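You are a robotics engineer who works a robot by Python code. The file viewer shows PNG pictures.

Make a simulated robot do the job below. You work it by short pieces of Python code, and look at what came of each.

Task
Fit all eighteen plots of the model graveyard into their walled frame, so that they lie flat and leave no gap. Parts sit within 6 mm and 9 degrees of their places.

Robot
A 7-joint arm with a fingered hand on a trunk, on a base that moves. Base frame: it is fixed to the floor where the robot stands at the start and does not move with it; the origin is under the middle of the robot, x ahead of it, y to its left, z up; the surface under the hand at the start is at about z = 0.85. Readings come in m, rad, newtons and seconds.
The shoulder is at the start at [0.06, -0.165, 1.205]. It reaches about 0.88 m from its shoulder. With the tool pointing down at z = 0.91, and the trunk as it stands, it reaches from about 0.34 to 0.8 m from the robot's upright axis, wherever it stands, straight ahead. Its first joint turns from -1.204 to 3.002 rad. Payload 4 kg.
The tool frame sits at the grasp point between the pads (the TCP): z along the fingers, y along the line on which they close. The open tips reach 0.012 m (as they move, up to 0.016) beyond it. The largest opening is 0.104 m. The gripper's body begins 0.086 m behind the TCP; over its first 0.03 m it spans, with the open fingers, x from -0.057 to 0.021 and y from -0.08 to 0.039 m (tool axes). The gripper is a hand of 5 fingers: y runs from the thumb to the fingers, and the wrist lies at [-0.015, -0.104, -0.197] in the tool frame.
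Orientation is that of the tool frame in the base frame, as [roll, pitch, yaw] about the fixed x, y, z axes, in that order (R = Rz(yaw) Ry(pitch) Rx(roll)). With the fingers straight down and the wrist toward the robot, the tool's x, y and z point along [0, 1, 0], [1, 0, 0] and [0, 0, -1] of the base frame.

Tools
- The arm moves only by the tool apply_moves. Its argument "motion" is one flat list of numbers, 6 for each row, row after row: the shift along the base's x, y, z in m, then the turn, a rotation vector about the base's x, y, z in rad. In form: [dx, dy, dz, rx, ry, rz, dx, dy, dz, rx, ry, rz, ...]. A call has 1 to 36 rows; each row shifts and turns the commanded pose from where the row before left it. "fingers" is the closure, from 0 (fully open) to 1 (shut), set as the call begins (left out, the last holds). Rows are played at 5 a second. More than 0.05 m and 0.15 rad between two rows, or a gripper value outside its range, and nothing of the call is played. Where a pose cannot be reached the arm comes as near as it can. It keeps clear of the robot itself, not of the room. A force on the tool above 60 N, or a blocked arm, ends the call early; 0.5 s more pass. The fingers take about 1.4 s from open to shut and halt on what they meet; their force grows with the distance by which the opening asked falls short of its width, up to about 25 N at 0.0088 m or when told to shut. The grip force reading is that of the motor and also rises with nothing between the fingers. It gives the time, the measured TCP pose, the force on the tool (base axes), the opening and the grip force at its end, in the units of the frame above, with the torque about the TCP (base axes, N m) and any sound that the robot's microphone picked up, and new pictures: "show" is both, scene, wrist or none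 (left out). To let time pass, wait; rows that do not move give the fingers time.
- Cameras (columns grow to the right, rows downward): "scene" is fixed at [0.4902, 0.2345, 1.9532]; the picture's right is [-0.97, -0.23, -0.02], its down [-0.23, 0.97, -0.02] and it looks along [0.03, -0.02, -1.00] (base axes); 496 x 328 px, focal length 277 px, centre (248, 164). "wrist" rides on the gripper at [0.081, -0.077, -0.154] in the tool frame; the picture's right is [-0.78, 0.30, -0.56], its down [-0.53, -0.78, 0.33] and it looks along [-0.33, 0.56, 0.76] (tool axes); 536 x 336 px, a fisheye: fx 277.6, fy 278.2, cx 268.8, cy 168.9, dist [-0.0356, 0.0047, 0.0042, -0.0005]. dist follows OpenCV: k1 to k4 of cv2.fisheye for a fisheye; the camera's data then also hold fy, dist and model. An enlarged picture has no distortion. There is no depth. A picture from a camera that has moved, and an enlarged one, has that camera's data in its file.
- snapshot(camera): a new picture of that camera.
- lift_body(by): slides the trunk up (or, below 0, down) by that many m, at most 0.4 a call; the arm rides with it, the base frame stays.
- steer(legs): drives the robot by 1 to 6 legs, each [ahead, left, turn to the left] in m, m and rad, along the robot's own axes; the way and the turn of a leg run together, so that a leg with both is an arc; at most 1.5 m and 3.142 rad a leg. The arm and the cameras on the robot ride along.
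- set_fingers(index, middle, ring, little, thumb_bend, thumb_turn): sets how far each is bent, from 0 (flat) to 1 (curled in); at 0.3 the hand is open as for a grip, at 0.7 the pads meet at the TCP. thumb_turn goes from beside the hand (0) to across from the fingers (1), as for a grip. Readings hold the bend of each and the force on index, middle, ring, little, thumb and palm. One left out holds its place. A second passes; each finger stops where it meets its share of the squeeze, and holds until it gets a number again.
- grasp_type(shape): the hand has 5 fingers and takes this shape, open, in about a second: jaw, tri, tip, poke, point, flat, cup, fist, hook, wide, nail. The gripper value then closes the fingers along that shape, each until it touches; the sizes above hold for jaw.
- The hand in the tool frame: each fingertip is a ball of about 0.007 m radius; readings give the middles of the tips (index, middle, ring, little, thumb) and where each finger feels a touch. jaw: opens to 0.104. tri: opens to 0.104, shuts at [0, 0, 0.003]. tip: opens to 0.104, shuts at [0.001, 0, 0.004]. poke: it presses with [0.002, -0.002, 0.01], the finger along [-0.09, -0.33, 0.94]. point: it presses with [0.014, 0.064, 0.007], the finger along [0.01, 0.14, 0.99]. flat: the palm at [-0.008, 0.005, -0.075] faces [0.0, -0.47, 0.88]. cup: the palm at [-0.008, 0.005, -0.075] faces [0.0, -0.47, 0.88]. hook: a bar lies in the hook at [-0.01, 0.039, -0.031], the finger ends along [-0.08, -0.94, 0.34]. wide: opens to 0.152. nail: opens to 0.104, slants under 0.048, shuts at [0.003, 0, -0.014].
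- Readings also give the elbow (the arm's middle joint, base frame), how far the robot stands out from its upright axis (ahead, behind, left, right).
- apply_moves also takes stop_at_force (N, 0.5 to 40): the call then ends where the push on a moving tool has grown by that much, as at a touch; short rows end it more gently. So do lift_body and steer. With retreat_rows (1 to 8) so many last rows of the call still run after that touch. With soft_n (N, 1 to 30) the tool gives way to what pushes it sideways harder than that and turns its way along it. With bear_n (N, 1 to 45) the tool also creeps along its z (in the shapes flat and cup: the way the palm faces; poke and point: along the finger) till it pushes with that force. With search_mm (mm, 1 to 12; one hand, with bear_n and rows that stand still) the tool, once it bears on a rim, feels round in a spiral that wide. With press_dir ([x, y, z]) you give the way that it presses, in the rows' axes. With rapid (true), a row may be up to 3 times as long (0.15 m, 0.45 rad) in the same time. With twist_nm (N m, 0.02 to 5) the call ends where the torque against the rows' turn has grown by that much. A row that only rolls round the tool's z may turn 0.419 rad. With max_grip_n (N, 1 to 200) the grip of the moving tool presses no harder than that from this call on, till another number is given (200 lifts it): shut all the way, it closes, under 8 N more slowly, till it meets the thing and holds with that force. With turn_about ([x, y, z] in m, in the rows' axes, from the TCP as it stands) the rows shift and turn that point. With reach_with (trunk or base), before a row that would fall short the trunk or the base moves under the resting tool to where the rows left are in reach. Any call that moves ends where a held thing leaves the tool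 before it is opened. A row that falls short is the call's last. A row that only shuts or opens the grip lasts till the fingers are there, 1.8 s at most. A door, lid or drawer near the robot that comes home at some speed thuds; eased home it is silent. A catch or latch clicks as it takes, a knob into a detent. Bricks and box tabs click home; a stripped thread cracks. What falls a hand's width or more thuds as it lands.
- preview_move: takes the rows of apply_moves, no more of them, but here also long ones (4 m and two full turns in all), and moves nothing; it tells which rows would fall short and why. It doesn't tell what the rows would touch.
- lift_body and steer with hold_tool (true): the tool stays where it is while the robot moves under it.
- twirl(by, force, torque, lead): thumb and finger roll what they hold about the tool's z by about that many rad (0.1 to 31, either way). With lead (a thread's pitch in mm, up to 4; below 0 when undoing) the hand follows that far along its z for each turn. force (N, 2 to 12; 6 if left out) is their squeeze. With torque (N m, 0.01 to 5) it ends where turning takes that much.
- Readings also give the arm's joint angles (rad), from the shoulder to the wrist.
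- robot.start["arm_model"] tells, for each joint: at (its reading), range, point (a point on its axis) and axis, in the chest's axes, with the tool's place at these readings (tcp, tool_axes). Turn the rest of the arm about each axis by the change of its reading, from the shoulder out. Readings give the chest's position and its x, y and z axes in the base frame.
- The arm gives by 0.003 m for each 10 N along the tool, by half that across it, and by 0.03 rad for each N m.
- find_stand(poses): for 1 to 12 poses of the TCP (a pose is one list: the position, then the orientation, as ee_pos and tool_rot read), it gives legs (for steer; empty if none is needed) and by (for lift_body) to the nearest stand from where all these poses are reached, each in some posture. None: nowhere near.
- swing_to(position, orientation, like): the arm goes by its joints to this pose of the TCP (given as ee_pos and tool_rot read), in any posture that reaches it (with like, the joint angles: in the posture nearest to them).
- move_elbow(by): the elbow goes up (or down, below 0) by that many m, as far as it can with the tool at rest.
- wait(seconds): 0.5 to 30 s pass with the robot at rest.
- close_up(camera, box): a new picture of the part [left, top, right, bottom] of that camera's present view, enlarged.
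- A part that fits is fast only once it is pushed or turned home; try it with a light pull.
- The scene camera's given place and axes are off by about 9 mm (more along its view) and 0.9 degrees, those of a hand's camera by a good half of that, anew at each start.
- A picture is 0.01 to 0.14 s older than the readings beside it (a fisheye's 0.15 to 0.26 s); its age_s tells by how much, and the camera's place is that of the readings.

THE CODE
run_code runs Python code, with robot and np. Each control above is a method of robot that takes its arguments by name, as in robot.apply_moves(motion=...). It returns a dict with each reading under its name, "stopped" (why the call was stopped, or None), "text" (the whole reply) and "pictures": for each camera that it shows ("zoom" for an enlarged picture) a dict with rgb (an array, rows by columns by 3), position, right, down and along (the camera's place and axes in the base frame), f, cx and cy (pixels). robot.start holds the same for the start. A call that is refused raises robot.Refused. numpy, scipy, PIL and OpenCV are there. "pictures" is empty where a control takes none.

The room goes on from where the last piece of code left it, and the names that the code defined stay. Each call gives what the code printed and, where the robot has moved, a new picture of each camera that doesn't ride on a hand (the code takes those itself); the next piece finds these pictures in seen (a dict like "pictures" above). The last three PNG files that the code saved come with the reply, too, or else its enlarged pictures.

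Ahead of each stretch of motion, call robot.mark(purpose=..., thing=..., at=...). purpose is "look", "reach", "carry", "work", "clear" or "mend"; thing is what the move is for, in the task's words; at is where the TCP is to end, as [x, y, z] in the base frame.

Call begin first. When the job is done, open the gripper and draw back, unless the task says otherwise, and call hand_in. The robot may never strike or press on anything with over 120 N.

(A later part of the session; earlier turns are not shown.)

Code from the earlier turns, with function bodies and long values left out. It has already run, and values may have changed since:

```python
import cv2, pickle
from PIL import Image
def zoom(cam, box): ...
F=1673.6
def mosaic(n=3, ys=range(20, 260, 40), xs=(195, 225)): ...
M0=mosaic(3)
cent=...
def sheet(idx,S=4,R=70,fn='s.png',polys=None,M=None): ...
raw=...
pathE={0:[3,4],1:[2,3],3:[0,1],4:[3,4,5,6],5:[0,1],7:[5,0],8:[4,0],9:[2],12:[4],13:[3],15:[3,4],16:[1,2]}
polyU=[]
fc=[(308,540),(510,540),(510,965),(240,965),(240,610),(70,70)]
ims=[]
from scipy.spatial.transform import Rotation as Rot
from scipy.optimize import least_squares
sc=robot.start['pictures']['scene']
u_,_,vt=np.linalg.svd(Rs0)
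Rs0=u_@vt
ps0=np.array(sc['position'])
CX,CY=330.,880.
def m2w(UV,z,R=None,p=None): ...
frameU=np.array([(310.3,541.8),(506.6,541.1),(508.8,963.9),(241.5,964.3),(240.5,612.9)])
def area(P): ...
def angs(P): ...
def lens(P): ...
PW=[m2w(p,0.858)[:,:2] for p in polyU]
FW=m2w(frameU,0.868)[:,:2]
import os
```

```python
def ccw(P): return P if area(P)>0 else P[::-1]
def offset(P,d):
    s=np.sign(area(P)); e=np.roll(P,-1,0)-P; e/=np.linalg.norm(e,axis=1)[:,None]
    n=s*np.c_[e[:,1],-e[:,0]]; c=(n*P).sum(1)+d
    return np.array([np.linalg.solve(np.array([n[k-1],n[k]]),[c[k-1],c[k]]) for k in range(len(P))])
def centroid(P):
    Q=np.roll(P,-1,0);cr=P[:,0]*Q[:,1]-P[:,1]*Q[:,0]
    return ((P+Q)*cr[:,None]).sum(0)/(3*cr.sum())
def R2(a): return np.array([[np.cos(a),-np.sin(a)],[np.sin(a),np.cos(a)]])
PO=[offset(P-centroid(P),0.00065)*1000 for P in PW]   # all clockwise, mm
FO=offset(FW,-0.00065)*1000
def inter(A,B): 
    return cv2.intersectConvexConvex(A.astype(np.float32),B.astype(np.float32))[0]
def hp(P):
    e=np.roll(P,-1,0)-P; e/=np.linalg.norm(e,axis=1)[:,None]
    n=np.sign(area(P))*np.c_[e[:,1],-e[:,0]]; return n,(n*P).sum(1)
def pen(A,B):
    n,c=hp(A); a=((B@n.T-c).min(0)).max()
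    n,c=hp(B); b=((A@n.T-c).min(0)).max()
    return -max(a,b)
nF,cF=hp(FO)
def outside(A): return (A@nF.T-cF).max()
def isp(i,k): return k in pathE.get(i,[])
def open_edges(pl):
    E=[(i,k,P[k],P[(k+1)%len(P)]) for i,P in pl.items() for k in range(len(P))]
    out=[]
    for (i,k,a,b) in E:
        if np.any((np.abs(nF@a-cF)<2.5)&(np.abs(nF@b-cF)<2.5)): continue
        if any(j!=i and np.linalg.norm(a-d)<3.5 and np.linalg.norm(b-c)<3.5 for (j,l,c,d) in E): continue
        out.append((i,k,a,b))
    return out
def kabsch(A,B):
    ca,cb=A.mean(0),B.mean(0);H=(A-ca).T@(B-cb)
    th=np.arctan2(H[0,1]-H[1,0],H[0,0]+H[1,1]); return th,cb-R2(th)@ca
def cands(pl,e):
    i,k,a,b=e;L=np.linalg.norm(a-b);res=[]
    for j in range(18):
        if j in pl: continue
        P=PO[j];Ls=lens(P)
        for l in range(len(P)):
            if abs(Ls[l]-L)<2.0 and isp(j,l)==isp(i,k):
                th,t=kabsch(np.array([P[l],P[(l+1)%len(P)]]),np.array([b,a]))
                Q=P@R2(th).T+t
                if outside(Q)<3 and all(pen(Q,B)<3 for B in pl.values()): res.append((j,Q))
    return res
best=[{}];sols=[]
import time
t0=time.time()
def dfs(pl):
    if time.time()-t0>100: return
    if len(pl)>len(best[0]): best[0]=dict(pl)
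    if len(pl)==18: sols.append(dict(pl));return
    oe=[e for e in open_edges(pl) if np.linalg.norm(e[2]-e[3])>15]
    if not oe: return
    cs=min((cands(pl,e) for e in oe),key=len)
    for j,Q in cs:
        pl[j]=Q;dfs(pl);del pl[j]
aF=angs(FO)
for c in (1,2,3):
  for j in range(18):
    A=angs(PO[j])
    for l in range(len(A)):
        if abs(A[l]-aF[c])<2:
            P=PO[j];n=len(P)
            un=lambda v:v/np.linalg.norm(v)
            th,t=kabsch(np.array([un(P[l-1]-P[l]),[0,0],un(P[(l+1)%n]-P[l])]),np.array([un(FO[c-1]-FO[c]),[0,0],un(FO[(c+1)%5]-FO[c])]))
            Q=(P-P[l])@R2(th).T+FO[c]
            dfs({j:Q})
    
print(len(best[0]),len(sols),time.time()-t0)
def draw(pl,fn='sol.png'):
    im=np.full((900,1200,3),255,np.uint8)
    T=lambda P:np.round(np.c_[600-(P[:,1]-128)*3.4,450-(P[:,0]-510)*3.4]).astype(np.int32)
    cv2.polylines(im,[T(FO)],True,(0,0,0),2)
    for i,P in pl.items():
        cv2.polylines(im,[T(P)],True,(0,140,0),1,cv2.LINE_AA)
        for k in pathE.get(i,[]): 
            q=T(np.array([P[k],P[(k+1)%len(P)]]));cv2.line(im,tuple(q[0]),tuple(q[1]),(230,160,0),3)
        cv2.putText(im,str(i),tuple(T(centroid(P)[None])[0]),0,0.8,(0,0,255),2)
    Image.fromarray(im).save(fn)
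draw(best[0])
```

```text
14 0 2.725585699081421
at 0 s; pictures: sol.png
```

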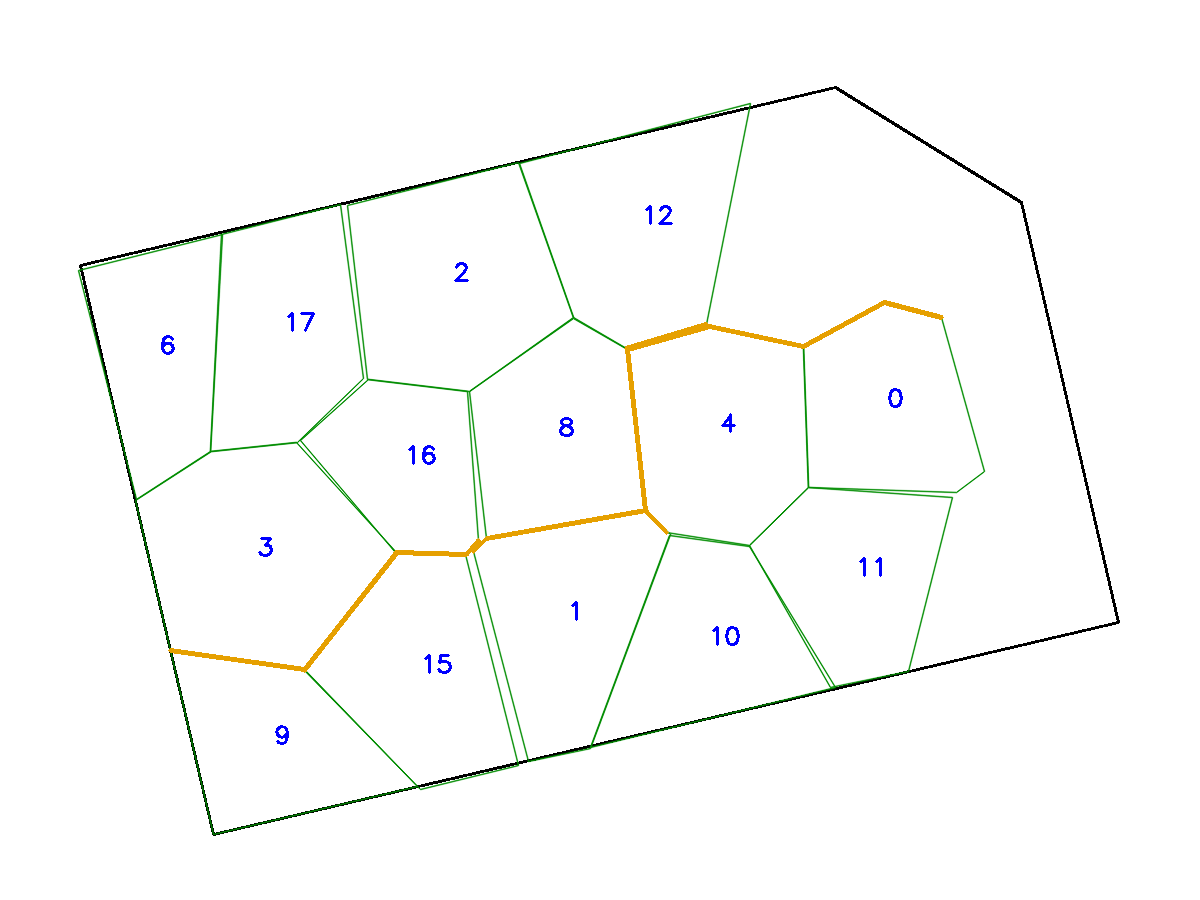

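```python
def matches(pl,tol=5):
    E=[(i,k,P[k],P[(k+1)%len(P)]) for i,P in pl.items() for k in range(len(P))]
    mm=[];ww=[]
    for (i,k,a,b) in E:
        w=np.where((np.abs(nF@a-cF)<tol*0.7)&(np.abs(nF@b-cF)<tol*0.7))[0]
        if len(w): ww.append((i,k,w[0]));continue
        for (j,l,c,d) in E:
            if j>i and np.linalg.norm(a-d)<tol and np.linalg.norm(b-c)<tol and (b-a)@(d-c)<0: mm.append((i,k,j,l))
    return mm,ww
def relax(pl):
    mm,ww=matches(pl);ids=list(pl)
    x0=np.concatenate([[*kabsch(PO[i],pl[i])[1],kabsch(PO[i],pl[i])[0]] for i in ids])
    def mk(x): return {i:PO[i]@R2(x[3*n+2]).T+x[3*n:3*n+2] for n,i in enumerate(ids)}
    def res(x):
        q=mk(x);r=[]
        for i,k,j,l in mm:
            r+=list(q[i][k]-q[j][(l+1)%len(q[j])]);r+=list(q[i][(k+1)%len(q[i])]-q[j][l])
        for i,k,w in ww:
            r+=[nF[w]@q[i][k]-cF[w],nF[w]@q[i][(k+1)%len(q[i])]-cF[w]]
        return np.array(r)
    s=least_squares(res,x0);print('rms',np.sqrt(np.mean(s.fun**2)),np.abs(s.fun).max())
    return mk(s.x)
pl=relax(best[0]);t0=time.time();dfs(pl)
print(len(best[0]),len(sols))
SOL=relax(best[0]);draw(SOL)
MM,WW=matches(SOL,4);print(len(MM),len(WW),open_edges(SOL))
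```

```text
rms 0.269116917398667 0.8424184450845189
17 0
rms 0.2718774691822545 0.6511770150957688
34 18 [(0, 5, array([547.7875,  30.0354]), array([502.3645,  17.8847])), (14, 4, array([502.059 ,  18.2802]), array([495.1797, -15.7869])), (7, 5, array([566.0649,  -0.1943]), array([547.463 ,  30.1596]))]
at 0 s; pictures: sol.png
```

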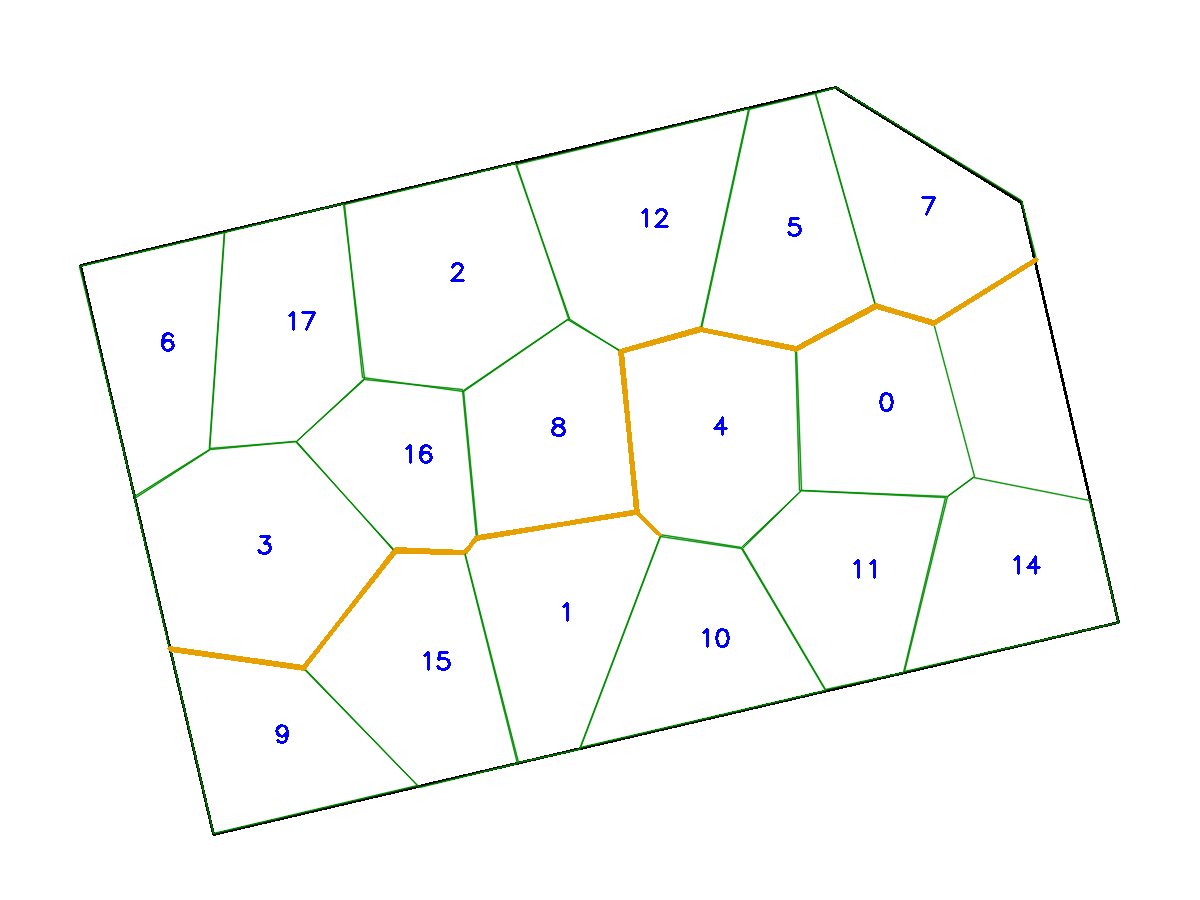

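```python
best[0]={};t0=time.time();dfs(dict(SOL));print(len(best[0]),len(sols))
SOL=relax(best[0]);draw(SOL)
MM,WW=matches(SOL,4);print(len(MM),len(WW),open_edges(SOL))
for i in range(18):
    th,t=kabsch(PO[i],SOL[i]);print(i,centroid(PW[i]),t/1000,round(np.degrees(th),1))
# wrist close-ups from the rest pose
Z0=[]
for box in ([20,50,190,160],[70,140,240,250],[70,210,240,320],[130,110,300,220],[140,200,310,310]):
    Z0.append(zoom('wrist',box))
print({k:v for k,v in Z0[0].items() if k!='rgb'},Z0[0]['rgb'].shape)
Image.fromarray(np.vstack([np.hstack([Z0[0]['rgb'],Z0[3]['rgb']]),np.hstack([Z0[1]['rgb'],Z0[4]['rgb']])])).resize((1608,1008),Image.LANCZOS).save('w.png')
```

```text
18 1
rms 0.2744637200908106 0.730922811673679
37 19 []
0 [ 0.7173 -0.2395] [0.5217 0.0463] -28.9
1 [ 0.5883 -0.2537] [0.46   0.1405] -54.4
2 [ 0.7147 -0.1372] [0.5601 0.1724] -56.7
3 [ 0.591  -0.1296] [0.4796 0.2292] -16.0
4 [ 0.5082 -0.187 ] [0.5146 0.0951] -1.2
5 [ 0.7016 -0.0406] [0.5732 0.0734] -66.4
6 [ 0.583  -0.0518] [0.5394 0.2577] -177.0
7 [ 0.4769 -0.0926] [0.5791 0.0337] -94.8
8 [0.6554 0.1304] [0.5143 0.1427] -85.7
9 [0.591  0.3396] [0.4241 0.2239] -97.8
10 [0.4854 0.3322] [0.4525 0.0991] 17.7
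11 [0.393  0.3093] [0.4726 0.0549] 141.8
12 [0.5757 0.4556] [0.5756 0.1172] -134.1
13 [0.4828 0.4462] [0.5283 0.0071] 5.9
14 [0.3683 0.4117] [0.4738 0.0076] 45.7
15 [0.5388 0.5374] [0.4455 0.1813] -7.9
16 [0.4502 0.5256] [0.5063 0.1865] 46.4
17 [0.3643 0.508 ] [0.5456 0.221 ] 86.3
{'position': array([ 0.4625, -0.0728,  1.2476]), 'right': array([ 0.2967, -0.7756,  0.5572]), 'down': array([-0.7759, -0.536 , -0.3329]), 'along': array([ 0.5568, -0.3335, -0.7607]), 'f': 453.7, 'cx': 668.6, 'cy': 434.7, 'age_s': 0.171} (536, 536, 3)
at 0 s; pictures: sol.png, w.png
```

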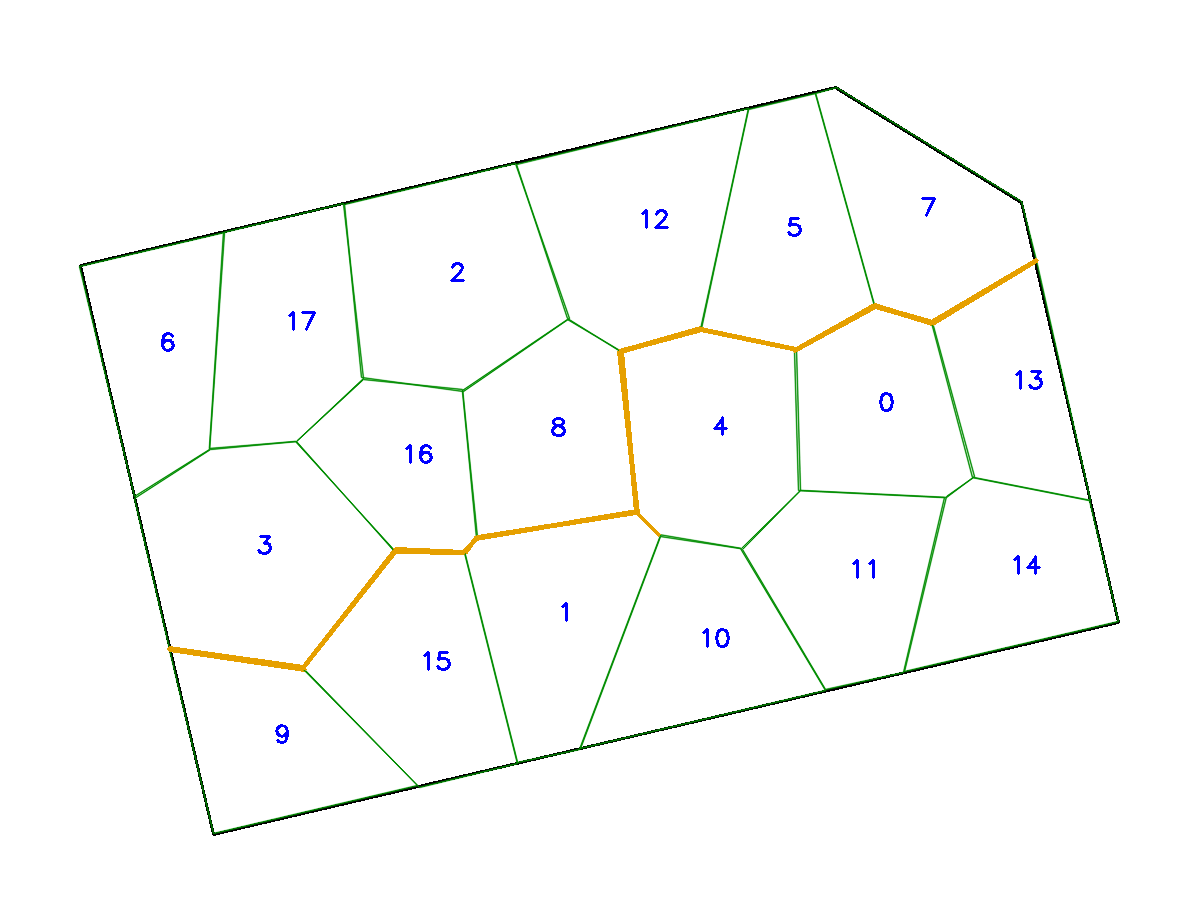

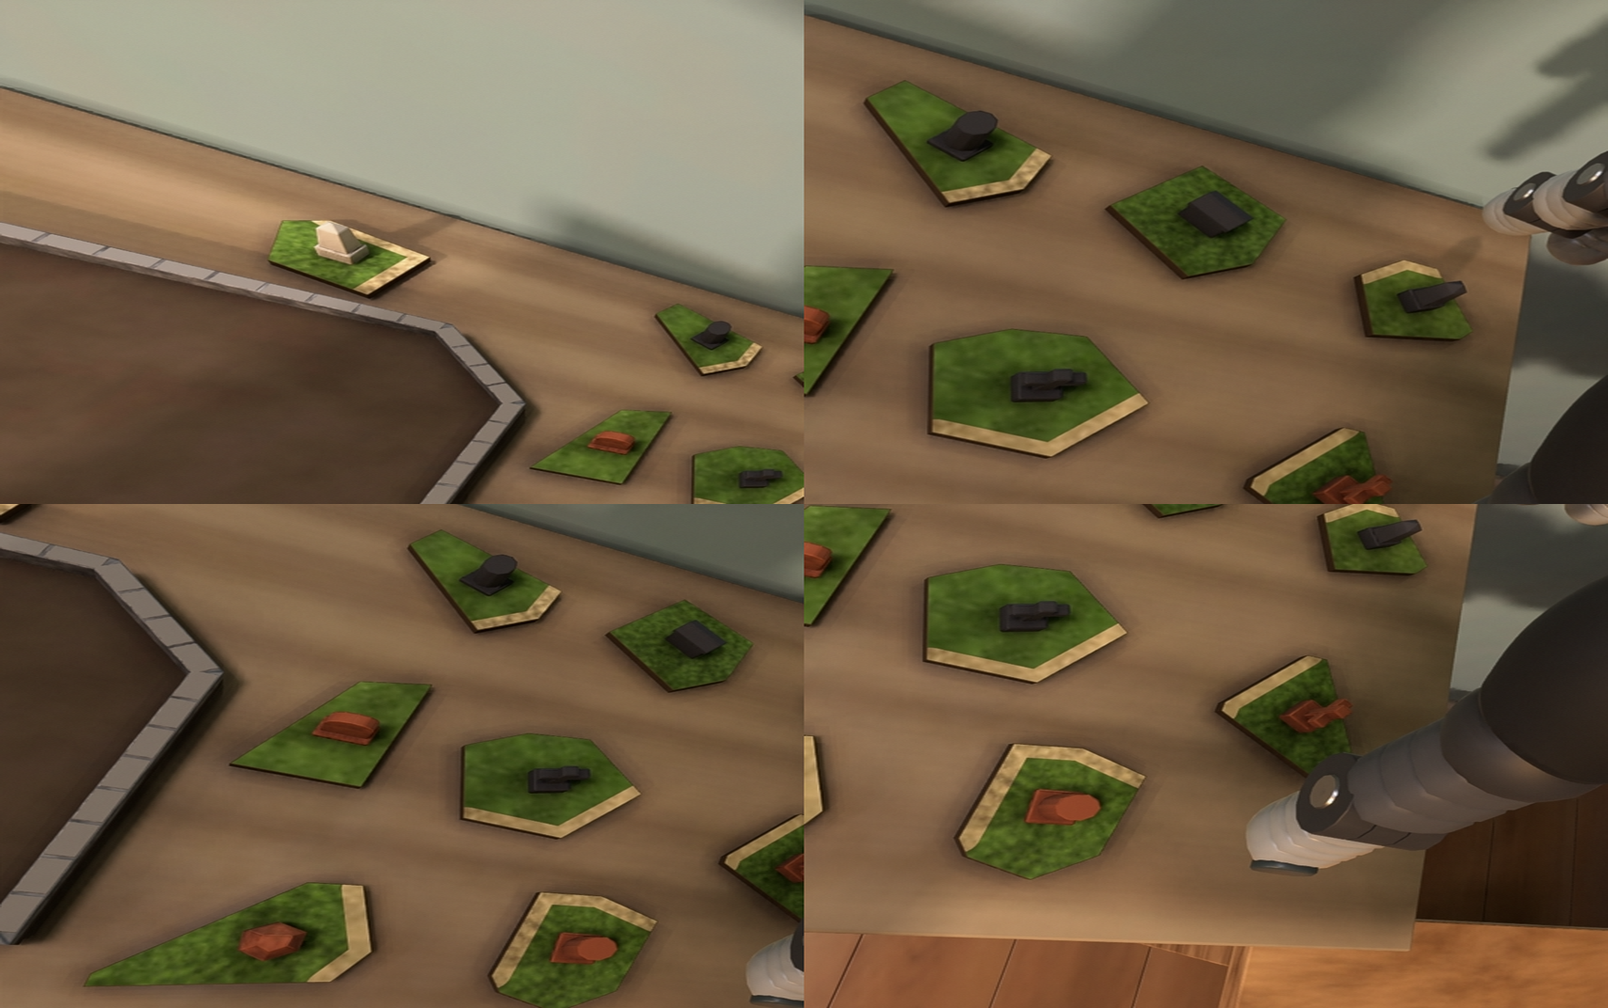

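```python
am=robot.start['arm_model']
q0=np.array(am['at']);QR=np.array(am['range']);JP=np.array(am['point']);JA=np.array(am['axis']);JA/=np.linalg.norm(JA,axis=1)[:,None]
T0p=np.array(am['tcp']);T0R=np.array(am['tool_axes']).T
def rodr(a,t):
    K=np.array([[0,-a[2],a[1]],[a[2],0,-a[0]],[-a[1],a[0],0]]);return np.eye(3)+np.sin(t)*K+(1-np.cos(t))*K@K
def fk(q,full=False):
    R=np.eye(3);t=np.zeros(3);P=[];A=[]
    for k in range(7):
        P.append(R@JP[k]+t);A.append(R@JA[k])
        Rk=rodr(JA[k],q[k]-q0[k]);t=R@(JP[k]-Rk@JP[k])+t;R=R@Rk
    if full: return R@T0p+t,R@T0R,np.array(P),np.array(A)
    return R@T0p+t,R@T0R
p,R,P,A=fk(np.zeros(7),True);print(p,R,P,A,sep='\n')
z=zoom('scene',[250,0,496,164]);z2=zoom('scene',[250,164,496,328])
Image.fromarray(np.vstack([z['rgb'],z2['rgb']])).resize((992,1312),Image.LANCZOS).save('a.png')
tc=m2w(np.array([(63,64),(578,60),(584,1462),(62,1462)]),0.85);print(tc)
```

```text
[ 0.0239 -0.1492 -0.8802]
[[ 0.0001  0.8003 -0.5997]
 [ 1.     -0.0015 -0.0018]
 [-0.0023 -0.5997 -0.8003]]
[[ 0.0569 -0.0921  0.0003]
 [ 0.0568 -0.1621  0.0004]
 [ 0.0571 -0.1624 -0.1016]
 [ 0.0778 -0.163  -0.3395]
 [ 0.058  -0.1632 -0.442 ]
 [ 0.0586 -0.1637 -0.6597]
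 [ 0.0588 -0.1638 -0.7147]]
[[ 0.     -1.      0.0024]
 [-1.      0.     -0.0026]
 [ 0.0026 -0.0023 -1.    ]
 [-0.0001 -1.      0.0023]
 [ 0.0027 -0.0022 -1.    ]
 [-0.0001 -1.      0.0023]
 [ 0.0027 -0.0023 -1.    ]]
[[ 0.8193 -0.2771  0.85  ]
 [ 0.484  -0.3532  0.85  ]
 [ 0.2746  0.5476  0.85  ]
 [ 0.6069  0.6272  0.85  ]]
at 0 s; pictures: a.png
```

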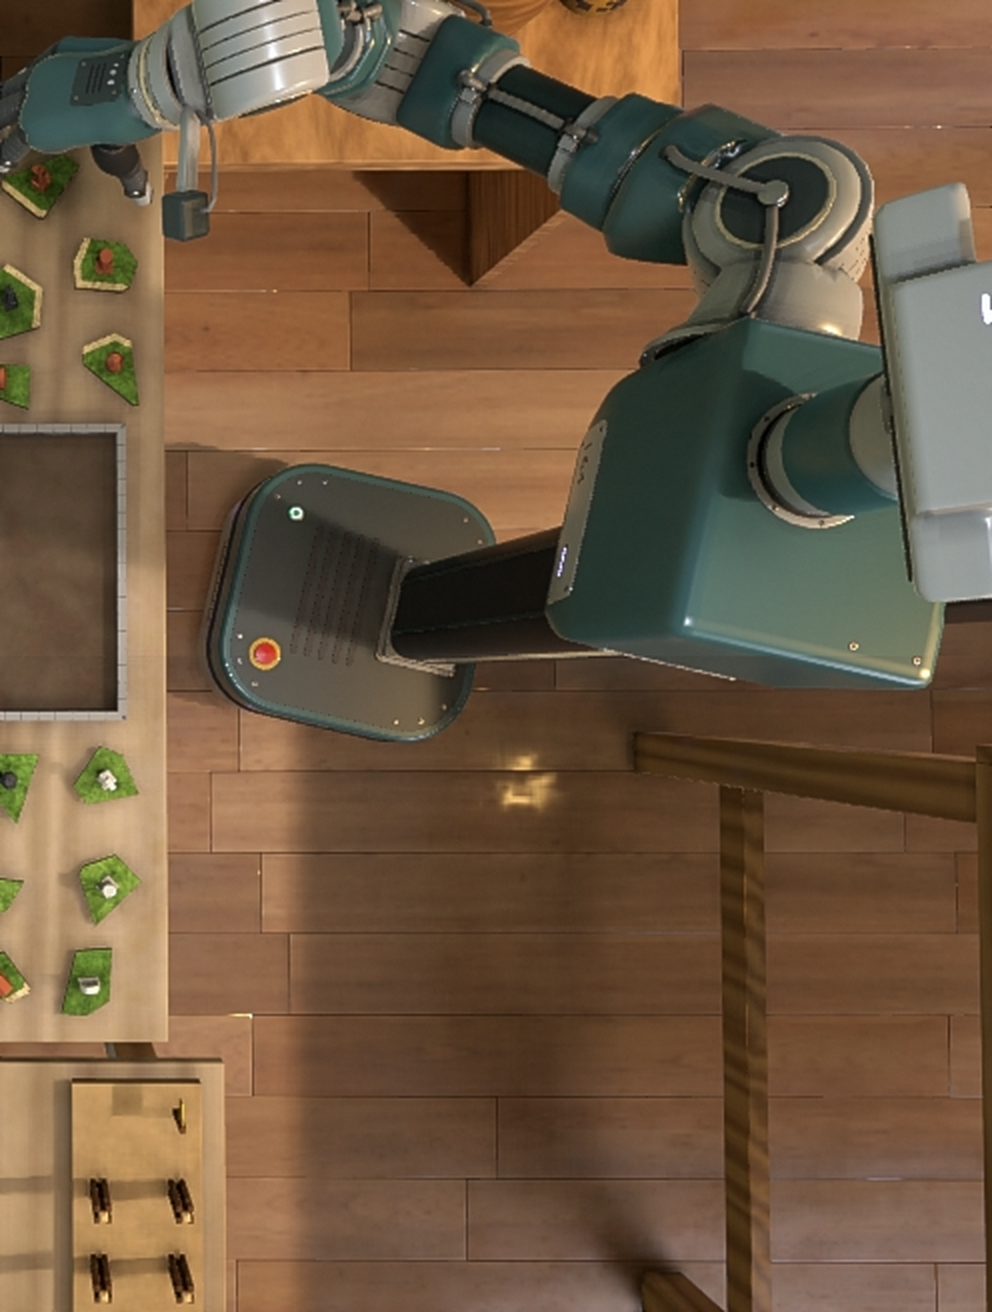

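```python
TH=np.arctan2(*( (FW[3]-FW[2])[::-1]));print(np.degrees(TH))
ea=np.array([np.cos(TH),np.sin(TH)]);eb=np.array([-np.sin(TH),np.cos(TH)])
def ab(P): P=np.asarray(P);return np.stack([P[...,:2]@ea,P[...,:2]@eb],-1)
def xy(a,b): return a*ea+b*eb
def Rz(t): return rodr(np.array([0,0,1.]),t)
def Rx(t): return rodr(np.array([1.,0,0]),t)
def Ry(t): return rodr(np.array([0,1.,0]),t)
RD=np.array([[0,1,0],[1,0,0],[0,0,-1.]])
def Rtool(psi): return Rz(TH+np.radians(psi))@RD
pz,Rzr,Pz,Az=fk(np.zeros(7),True)
SH=Pz[1];WOFF=Rzr.T@(Pz[5]-pz)
U0=Pz[3]-SH;F0=Pz[5]-Pz[3]
def ik_all(p,R,n=72):
    # p,R in chest axes; ideal axes
    W=p+R@WOFF-SH;d=np.linalg.norm(W)
    u=np.array([0.02,0,-0.34]);f=np.array([-0.02,0,-0.32])
    qs=np.linspace(0.035,2.513,200);ds=np.array([np.linalg.norm(u+Ry(-q)@f) for q in qs]) if 'DS' not in globals() else DS
    globals()['DS']=ds
    k0=ds.argmax()
    if d>ds[k0] or d<ds[-1]: return np.zeros((0,7))
    q4=np.interp(-d,-ds[k0:],qs[k0:]);w0=u+Ry(-q4)@f
    Ra=Rot.align_vectors([W],[w0])[0]
    Rsh=Rot.from_rotvec(np.outer(np.linspace(0,2*np.pi,n,endpoint=False),W/d))*Ra
    Rw=(Rsh*Rot.from_matrix(Ry(-q4))).inv()*Rot.from_matrix(R@Rzr.T)
    e=-Rsh.as_euler('YXZ');w=-Rw.as_euler('ZYZ')
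    wr=lambda x:(x+np.pi)%(2*np.pi)-np.pi
    out=[]
    for e_ in (e,wr(np.c_[e[:,0]+np.pi,np.pi-e[:,1],e[:,2]+np.pi])):
        for w_ in (w,wr(np.c_[w[:,0]+np.pi,-w[:,1],w[:,2]+np.pi])):
            out.append(np.c_[e_,np.full(n,q4),w_])
    return np.vstack(out)
def margin(Q): return np.minimum(Q-QR[:,0],QR[:,1]-Q).min(1)
p,R=fk(q0);Q=ik_all(p,R);print(Q[np.abs(Q-q0).sum(1).argmin()],q0)
def reach(pw,Rw,stand,zc):
    Rb=Rz(stand[2]);p=Rb.T@(pw-np.array([stand[0],stand[1],zc]))
    Q=ik_all(p,Rb.T@Rw)
    if not len(Q): return -1,None
    m=margin(Q); m=np.where((Q[:,1]>-0.0)&(Q[:,6-1]<0.0),m,-1)
    return m.max(),Q[m.argmax()]
PICK={i:centroid(PW[i]) for i in range(18)};PLACE={i:kabsch(PO[i],SOL[i])[1]/1000 for i in range(18)};TURN={i:np.degrees(kabsch(PO[i],SOL[i])[0]) for i in range(18)}
print(ab(tc))
for i in range(18): print(i,ab(PICK[i]),ab(PLACE[i]),round(TURN[i],1))
def table(stand,zc,pts):
    for nm,P in pts:
        s=''
        for psi in range(-150,211,10):
            m,_=reach(np.r_[P,0.875],Rtool(psi),stand,zc)
            s+=('#' if m>0.2 else '+' if m>0.05 else '.')+('|' if psi in(-90,0,90,180) else '')
        print(f'{nm:6s}',s)
pts=[(f'p{i}',PICK[i]) for i in (0,1,4,5,6,8,9,11,12,15,17)]+[(f'f{i}',PLACE[i]) for i in (6,9,7,14)]
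for st,zc in (((*xy(0.10,0.18),TH),1.33),((*xy(0.10,0.18),TH),1.40)):
    print(st,zc);table(st,zc,pts)
```

```text
13.16524236536501
[ 0.9587  0.565  -0.4385  2.0363  0.7073 -1.9999  0.6618] [ 0.9432  0.5419 -0.414   2.0363  0.6803 -2.0152  0.639 ]
[[ 0.7347 -0.4565]
 [ 0.3909 -0.4542]
 [ 0.3921  0.4706]
 [ 0.7338  0.4725]]
0 [ 0.6439 -0.3966] [ 0.5185 -0.0737] -28.9
1 [ 0.5151 -0.3811] [0.48   0.0321] -54.4
2 [ 0.6647 -0.2964] [0.5847 0.0403] -56.7
3 [ 0.546  -0.2608] [0.5192 0.1139] -16.0
4 [ 0.4523 -0.2978] [ 0.5228 -0.0246] -1.2
5 [ 0.6739 -0.1993] [ 0.5749 -0.0591] -66.4
6 [ 0.5558 -0.1832] [0.5839 0.1281] -177.0
7 [ 0.4433 -0.1988] [ 0.5716 -0.099 ] -94.8
8 [ 0.6679 -0.0223] [0.5333 0.0218] -85.7
9 [0.6528 0.1961] [0.464  0.1215] -97.8
10 [0.5483 0.213 ] [ 0.4632 -0.0065] 17.7
11 [0.4531 0.2117] [ 0.4727 -0.0541] 141.8
12 [0.6643 0.3125] [ 0.5872 -0.017 ] -134.1
13 [0.5717 0.3245] [ 0.516  -0.1134] 5.9
14 [0.4524 0.317 ] [ 0.4631 -0.1005] 45.7
15 [0.6471 0.4006] [0.4751 0.0751] -7.9
16 [0.5581 0.4092] [0.5355 0.0663] 46.4
17 [0.4704 0.4117] [0.5816 0.091 ] 86.3
(np.float64(0.056374885171386224), np.float64(0.198045126983506), np.float64(0.2297768260986657)) 1.33
p0     ....###|#########|#........|.........|...
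p1     #######|#########|#######..|........#|###
p4     #######|#########|#########|#########|###
p5     .######|#########|########.|.........|...
p6     .++####|#########|#########|########+|...
p8     +++####|#########|#########|####+....|.++
p9     .......|.########|#########|#####....|...
p11    #####+.|..++#####|#########|#########|###
p12    .......|.......##|#########|#........|...
p15    .......|.........|....##...|.........|...
p17    .......|.........|..#######|###......|...
f6     #+...++|#########|#########|#########|###
f9     #####++|.++######|#########|#########|###
f7     ..++###|#########|#########|#########|+..
f14    +++.++#|#########|#########|#########|##+
(np.float64(0.056374885171386224), np.float64(0.198045126983506), np.float64(0.2297768260986657)) 1.4
p0     ......#|########.|.........|.........|...
p1     #######|#########|####.....|.........|.##
p4     #######|#########|#########|#########|###
p5     ...####|#########|######...|.........|...
p6     +######|#########|#########|#########|+++
p8     ..#####|#########|#########|#........|...
p9     .......|..#######|#########|###......|...
p11    ####+..|.++######|#########|#########|###
p12    .......|........#|########.|.........|...
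p15    .......|.........|.........|.........|...
p17    .......|.........|..#######|##.......|...
f6     +..+++#|#########|#########|#########|#++
f9     ####+++|++#######|#########|#########|###
f7     .++####|#########|#########|########+|...
f14    +++++##|#########|#########|#########|##+
at 0 s; pictures: none, as the robot has not moved
```

```python
from scipy.ndimage import map_coordinates, gaussian_filter1d
def orth(R): u,_,v=np.linalg.svd(R);return u@v
def camR(z): return orth(np.array([z['right'],z['down'],z['along']]).T)
def proj(X,R,p,z):
    c=(np.atleast_2d(X)-p)@R;return np.c_[z['f']*c[:,0]/c[:,2]+z['cx'],z['f']*c[:,1]/c[:,2]+z['cy']]
def back(UV,R,p,z,h):
    UV=np.atleast_2d(UV);d=np.c_[(UV[:,0]-z['cx'])/z['f'],(UV[:,1]-z['cy'])/z['f'],np.ones(len(UV))]@R.T
    return p+d*((h-p[2])/d[:,2])[:,None]
def at(P,h): return np.c_[P[:,:2],np.full(len(P),h)]
def overlay(z,polys,R=None,p=None,S=2,cols=None):
    R=camR(z) if R is None else R;p=z['position'] if p is None else p
    im=cv2.resize(np.asarray(z['rgb']).astype(np.uint8),None,fx=S,fy=S,interpolation=cv2.INTER_CUBIC)
    im=(255*(im/255.)**0.8).astype(np.uint8)
    for n,X in enumerate(polys):
        if ((X-p)@R)[:,2].min()<0.02: continue
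        q=(proj(X,R,p,z)+0.5)*S-0.5
        cv2.polylines(im,[np.round(q*16).astype(np.int32)],True,(255,0,255) if cols is None else cols[n],1,cv2.LINE_AA,4)
    return im
ims=[overlay(Z0[k],[at(P,0.858) for P in PW]+[at(FW,0.868)],S=1.5) for k in (1,3)]
Image.fromarray(np.hstack(ims)).save('w.png')
Image.fromarray(np.hstack([overlay(Z0[k],[],S=1.5) for k in (0,4)])).save('w2.png')
for z in Z0: print(z['f'],z['cx'],z['cy'],z['rgb'].shape)
```

```text
453.7 668.6 434.7 (536, 536, 3)
647.8 603.4 187.1 (536, 536, 3)
567.6 595.3 -0.6 (536, 536, 3)
791.0 444.9 280.6 (536, 536, 3)
732.0 414.5 -0.2 (536, 536, 3)
at 0 s; pictures: w.png, w2.png
```

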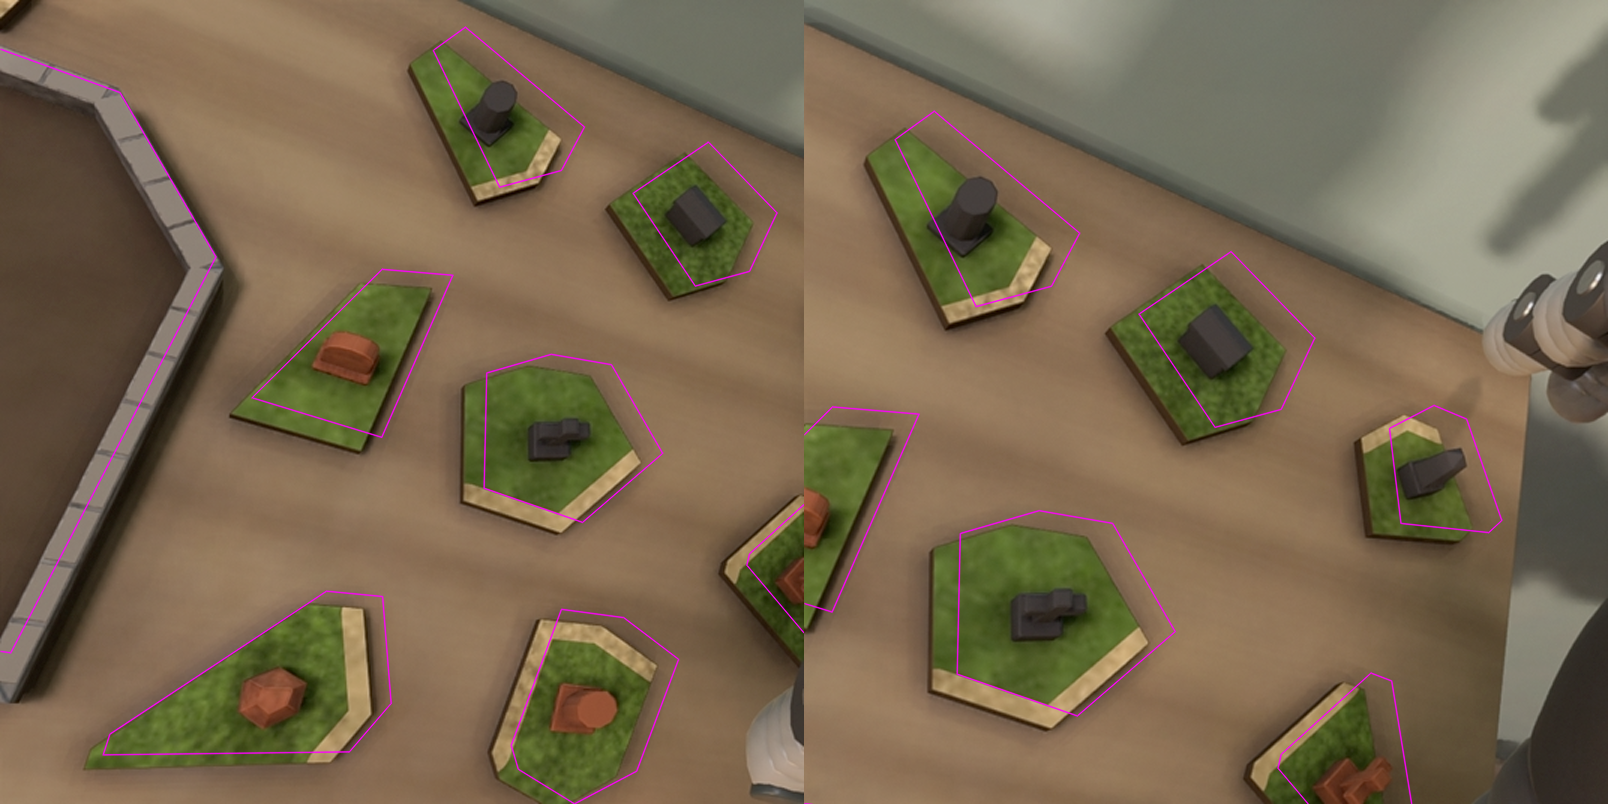

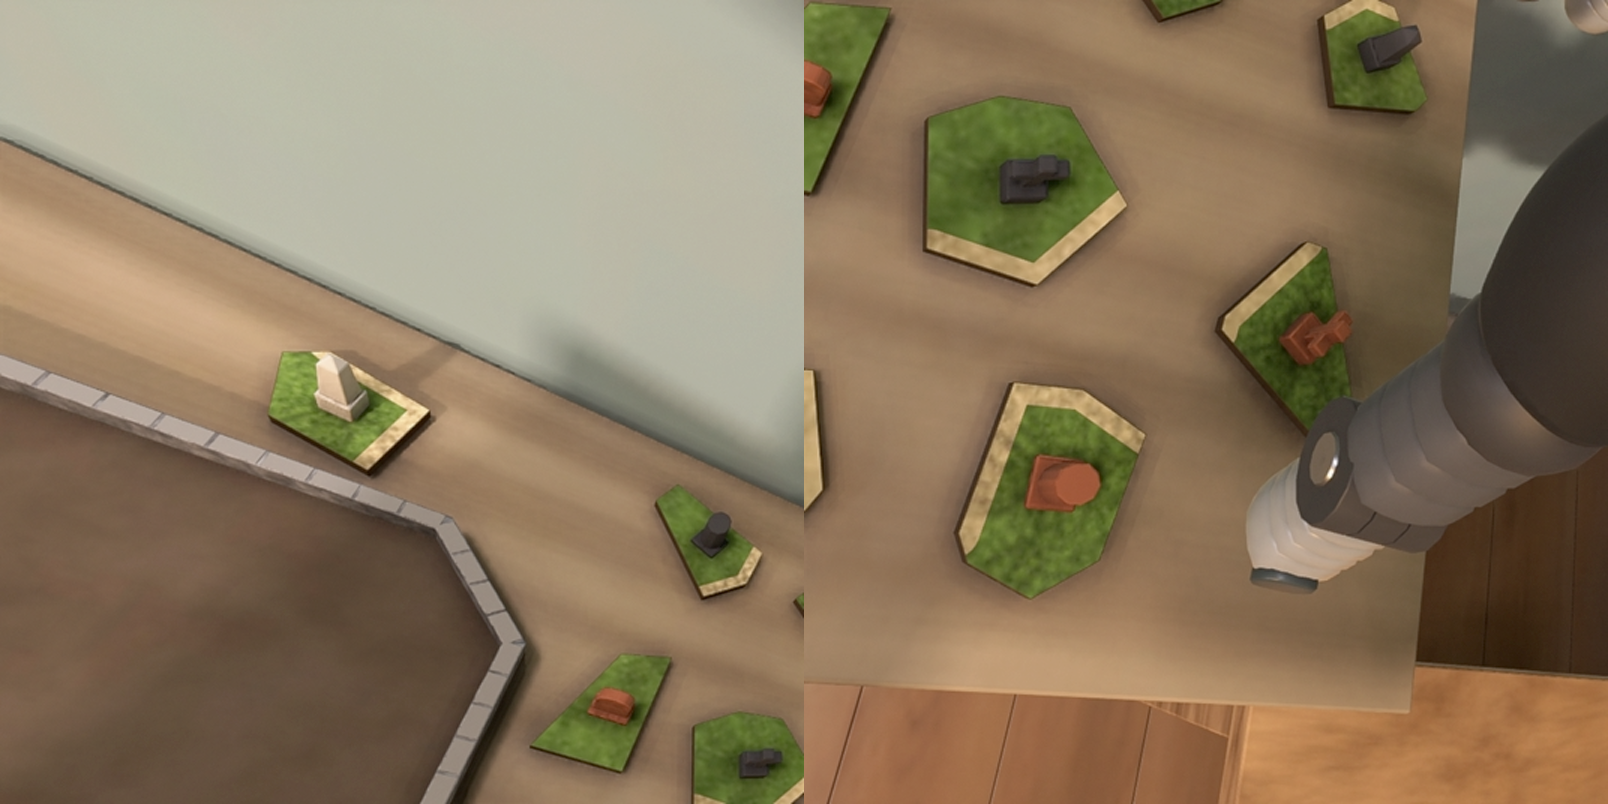

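```python
def prof(img,pts,nrm,ss):
    C=pts[:,None,:]+ss[None,:,None]*nrm[None,None,:]
    out=cv2.remap(img,C[...,0].astype(np.float32),C[...,1].astype(np.float32),cv2.INTER_CUBIC,borderMode=cv2.BORDER_REPLICATE)
    H,W=img.shape[:2]
    ok=((C[...,0]>1)&(C[...,0]<W-2)&(C[...,1]>1)&(C[...,1]<H-2)).all(1)
    return out,ok
def isgreen(c): return (c[...,1]-c[...,0])/(c[...,1]+c[...,0]+8)>0.03
def isyel(c): 
    s=c.sum(-1)+1
    return (c[...,1]/(c[...,0]+1)>0.82)&(c[...,1]/(c[...,0]+1)<1.0)&(c[...,2]/(c[...,1]+1)<0.83)&(s>200)
def isgrey(c): return (c[...,2]/(c[...,0]+1)>0.80)&(c.sum(-1)>170)&(c[...,1]<c[...,0]*1.05)
def find_line(img,a,b,nout,kind,search,trim=(2.5,2.5),slope=None):
    L=np.linalg.norm(b-a)
    if L<sum(trim)+5: return None
    e=(b-a)/L;n=np.array([e[1],-e[0]]);n=n*np.sign(n@nout)
    ts=np.arange(trim[0],L-trim[1],1.0 if L<120 else 2.0)
    st=0.25;ss=np.arange(-search-4,search+4+1e-6,st)
    pts=a+ts[:,None]*e
    c,ok=prof(img,pts,n,ss)
    if ok.sum()<5: return None
    ts=ts[ok];c=c[ok];pts=pts[ok]
    c=gaussian_filter1d(c,0.8,axis=0,mode='nearest')
    d=-gaussian_filter1d(c,2.4,axis=1,order=1)/st
    cin=np.roll(c,9,axis=1);cout=np.roll(c,-9,axis=1)
    mag=np.linalg.norm(d,axis=2)
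    if kind=='g':
        s=np.clip(d[...,1]-d[...,0],0,None)*isgreen(cin);thr=2.0
        s2=np.clip(d[...,1],0,None)*isgreen(cin)*(cout.sum(-1)<0.7*cin.sum(-1))*0.5;s=np.maximum(s,s2)
        s=np.sqrt(s*mag)*(s>1.0)
    elif kind=='y':
        s=np.clip(d[...,1],0,None)*isyel(cin);thr=4.0
    else:
        s=np.clip(d[...,2],0,None)*isgrey(cin);thr=4.0
    s[:,:14]=0;s[:,-14:]=0
    sc_=np.sqrt(s)
    u=(ts-ts.mean())/max(np.ptp(ts),1)
    slope=min(search,1.5+0.06*np.ptp(ts)) if slope is None else slope
    bst=(-1,0,0);idx=np.arange(len(ss));rows=np.arange(len(ts))[:,None]
    for m in np.arange(-slope,slope+1e-6,0.5):
        sh=np.round(m*u/st).astype(int)
        tot=sc_[rows,np.clip(idx[None]+sh[:,None],0,len(ss)-1)].sum(0)
        k=tot.argmax()
        if tot[k]>bst[0]: bst=(tot[k],ss[k],m)
    o=bst[1]+bst[2]*u
    win=np.abs(ss[None]-o[:,None])<1.3
    k=np.where(win,s,-1).argmax(1).clip(1,len(ss)-2);r=rows[:,0]
    y0,y1,y2=s[r,k-1],s[r,k],s[r,k+1]
    good=(y1>thr)&(y0>0)&(y2>0)&(y1>=y0)&(y1>=y2)
    if good.sum()<max(5,0.2*len(ts)): return None
    off=ss[k]+st*0.5*(y0-y2)/np.minimum(y0-2*y1+y2,-1e-6)
    t=ts[good];off=off[good];w=np.ones(len(t))
    for it in range(6):
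        A=np.c_[np.ones(len(t)),t-t.mean()];co=np.linalg.lstsq(A*w[:,None],off*w,rcond=None)[0]
        rr=off-A@co;w=1/np.sqrt(1+(rr/0.3)**2)
    inl=np.abs(rr)<0.6
    if inl.sum()<max(5,0.2*len(ts)): return None
    tm,sd=t[inl].mean(),t[inl].std()
    tt=np.array([tm-sd,tm+sd]);P=a+tt[:,None]*e+(co[0]+co[1]*(tt-t.mean()))[:,None]*n
    nn=inl.sum()*(1.0 if L<120 else 2.0)
    return P,np.sqrt(0.15**2+0.9/nn),inl.sum()/len(ts)
def find_poly(z,X,R,p,kinds,search,flip=False,skip=()):
    if ((X-p)@R)[:,2].min()<0.02:
        pass
    img=z.get('f32')
    if img is None: img=z['f32']=np.asarray(z['rgb']).astype(np.float32)
    out=[];n=len(X);cen=X.mean(0);H,W=img.shape[:2]
    for k in range(n):
        if k in skip: continue
        A,B=X[k],X[(k+1)%n]
        S=A+np.linspace(0,1,41)[:,None]*(B-A);dz=((S-p)@R)[:,2]
        q=proj(S,R,p,z);vis=(dz>0.03)&(q[:,0]>-20)&(q[:,0]<W+20)&(q[:,1]>-20)&(q[:,1]<H+20)
        if vis.sum()<3: continue
        a,b=q[vis][0],q[vis][-1];m=S[vis].mean(0)
        e=(B-A)/np.linalg.norm(B-A);o=(m-cen)-((m-cen)@e)*e;o/=np.linalg.norm(o)
        no=proj(m+o*0.001,R,p,z)[0]-proj(m,R,p,z)[0]
        r=find_line(img,a,b,-no if flip else no,kinds[k],search)
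        if r is not None: out.append((k,)+r)
    return out
KIND={i:['y' if isp(i,k) else 'g' for k in range(len(PW[i]))] for i in range(18)}
def line_res(X,R,p,z,obs):
    # signed px distance of measured points to projected edges
    if not obs: return np.zeros(0)
    ks=np.array([o[0] for o in obs]);c=(X-p)@R
    l=np.cross(c[ks],c[(ks+1)%len(X)]);l/=np.linalg.norm(l[:,:2],axis=1)[:,None]
    P=np.array([o[1] for o in obs]);sg=np.array([o[2] for o in obs])
    d=(P[...,0]-z['cx'])*l[:,None,0]+(P[...,1]-z['cy'])*l[:,None,1]+z['f']*l[:,None,2]
    return (d/sg[:,None]).ravel()
ZM={'rgb':M0,'f':F,'cx':CX,'cy':CY}
obsM={i:find_poly(ZM,at(PW[i],0.858),Rs0,ps0,KIND[i],2.0) for i in range(18)}
for i in range(18):
    r=line_res(at(PW[i],0.858),Rs0,ps0,ZM,obsM[i]).reshape(-1,2)*np.array([o[2] for o in obsM[i]])[:,None]
    print(i,len(PW[i]),[o[0] for o in obsM[i]],np.round(r.mean(1),2),np.round([o[3] for o in obsM[i]],1))
FWo=offset(FW,0.0085)
for X,fl in ((FW,True),(FWo,False)):
    o_=find_poly(ZM,at(X,0.868),Rs0,ps0,'wwwww',3,flip=fl);print([(o[0],round(o[3],2)) for o in o_],line_res(at(X,0.868),Rs0,ps0,ZM,o_)*0.17)
```

```text
0 6 [0, 1, 2, 3, 4, 5] [-0.46  0.25  0.23 -0.91  0.16 -0.06] [1.  0.9 0.9 1.  1.  0.8]
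1 6 [0, 1, 3, 5] [-0.02 -0.01 -0.07 -0.48] [1.  0.9 1.  0.7]
2 5 [0, 1, 2, 3, 4] [-0.05 -0.06  0.17 -0.4  -0.55] [1.  1.  1.  1.  0.7]
3 6 [0, 1, 2, 3, 4, 5] [ 0.1   0.2  -0.04 -0.09  0.4  -0.87] [1.  1.  0.9 1.  0.8 0.9]
4 7 [0, 1, 2, 3, 4, 5, 6] [-0.01 -0.22 -0.37  0.62  0.31  0.19 -0.17] [0.8 1.  0.9 0.9 0.9 1.  0.9]
5 5 [0, 1, 2, 3, 4] [ 0.31  0.34  0.09 -0.65 -0.24] [1.  1.  0.9 1.  0.8]
6 4 [0, 1, 2, 3] [-0.57 -0.38 -0.22 -0.63] [1.  0.8 1.  0.9]
7 6 [0, 1, 3, 4, 5] [ 0.34 -0.15  0.02  0.17  0.03] [1.  0.9 1.  0.7 1. ]
8 5 [0, 1, 2, 3, 4] [ 0.26  0.71  0.29 -1.04  0.12] [1.  0.8 1.  0.5 1. ]
9 4 [0, 1, 2, 3] [-0.23 -0.73 -0.03  0.4 ] [1.  0.9 1.  0.6]
10 4 [0, 1, 2, 3] [ 0.29 -0.08 -0.   -0.09] [1.  0.9 0.7 1. ]
11 5 [0, 1, 2, 3, 4] [-0.89 -0.01 -0.78 -0.16  0.43] [1. 1. 1. 1. 1.]
12 5 [0, 1, 2, 3, 4] [ 0.62  0.69 -0.68  0.21 -0.38] [0.6 1.  1.  0.9 1. ]
13 4 [0, 1, 2, 3] [ 0.45  0.2   0.18 -0.17] [0.9 0.9 0.8 1. ]
14 5 [0, 1, 2, 3, 4] [-1.17 -0.23 -0.07  0.05 -0.07] [0.8 0.9 1.  1.  1. ]
15 5 [0, 1, 2, 3, 4] [-0.03  0.99  0.02 -0.11 -0.06] [0.9 0.9 0.8 1.  1. ]
16 6 [0, 2, 3, 4, 5] [ 0.21  0.82 -0.36  0.22  0.13] [0.8 1.  0.9 1.  1. ]
17 5 [0, 1, 2, 3, 4] [-0.25 -0.03 -0.21 -0.34  0.42] [1. 1. 1. 1. 1.]
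[(0, np.float64(1.0)), (1, np.float64(1.0)), (2, np.float64(1.0)), (3, np.float64(1.0)), (4, np.float64(1.0))] [ 0.2792  0.1178  0.2373  0.2675  0.0537  0.018  -0.3473 -0.3673 -0.2021  0.0161]
[(0, np.float64(1.0)), (1, np.float64(0.9)), (2, np.float64(0.99)), (3, np.float64(1.0)), (4, np.float64(1.0))] [ 0.6076  0.4906  0.4058  0.896   0.0523 -0.2907 -0.6284 -0.4131 -0.2457  0.3975]
at 0 s; pictures: none, as the robot has not moved
```

```python
robot.mark(purpose='reach',thing='first plot',at=[0.5384,-0.1556,1.0932])
r=robot.grasp_type(shape='tip');print(r['text'])
w=robot.snapshot(camera='wrist')['pictures']['wrist']
Image.fromarray(w['rgb']).resize((1072,672),Image.LANCZOS).save('w.png')
z=zoom('scene',[230,0,312,54]);Image.fromarray(z['rgb']).resize((992,656),Image.LANCZOS).save('a.png')
```

```text
time: 0.9
ee_pos: [0.5381, -0.1555, 1.0931]
tool_rot: [-3.14, -0.001, 1.571]
contact_force: [-0.1, 0.7, 0.4]
moment: [0.02, -0.02, 0.01]
width: 0.1033
grip_force: 0.2
shape: tip
bend: [0.31, 0.9, 0.92, 0.92, 0.3, 0.97]
finger forces: [0.0, 0.0, 0.0, 0.0, 0.0, 0.1]
fingertips: [[0.0007, 0.0579, 0.0026], [-0.0091, -0.0034, -0.043], [-0.0248, -0.0074, -0.0506], [-0.0358, -0.0089, -0.0553], [0.0, -0.0597, 0.0022]]
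joint angles: [0.942, 0.541, -0.414, 2.037, 0.681, -2.016, 0.641]
elbow: [0.3099, -0.3318, 1.0467]
trunk travel left (down, up): [-0.7, 0.21]
robot x, y, heading: [-0.0034, 0.003, -0.002]
stands out: [0.605, 0.24, 0.24, 0.412]
chest position: [0.0019, -0.0028, 1.2045]
chest axes: [[1.0, 0.0, -0.0025], [0.0, 1.0, 0.0024], [0.0025, -0.0024, 1.0]]
at 1 s; pictures: scene, w.png, a.png
```

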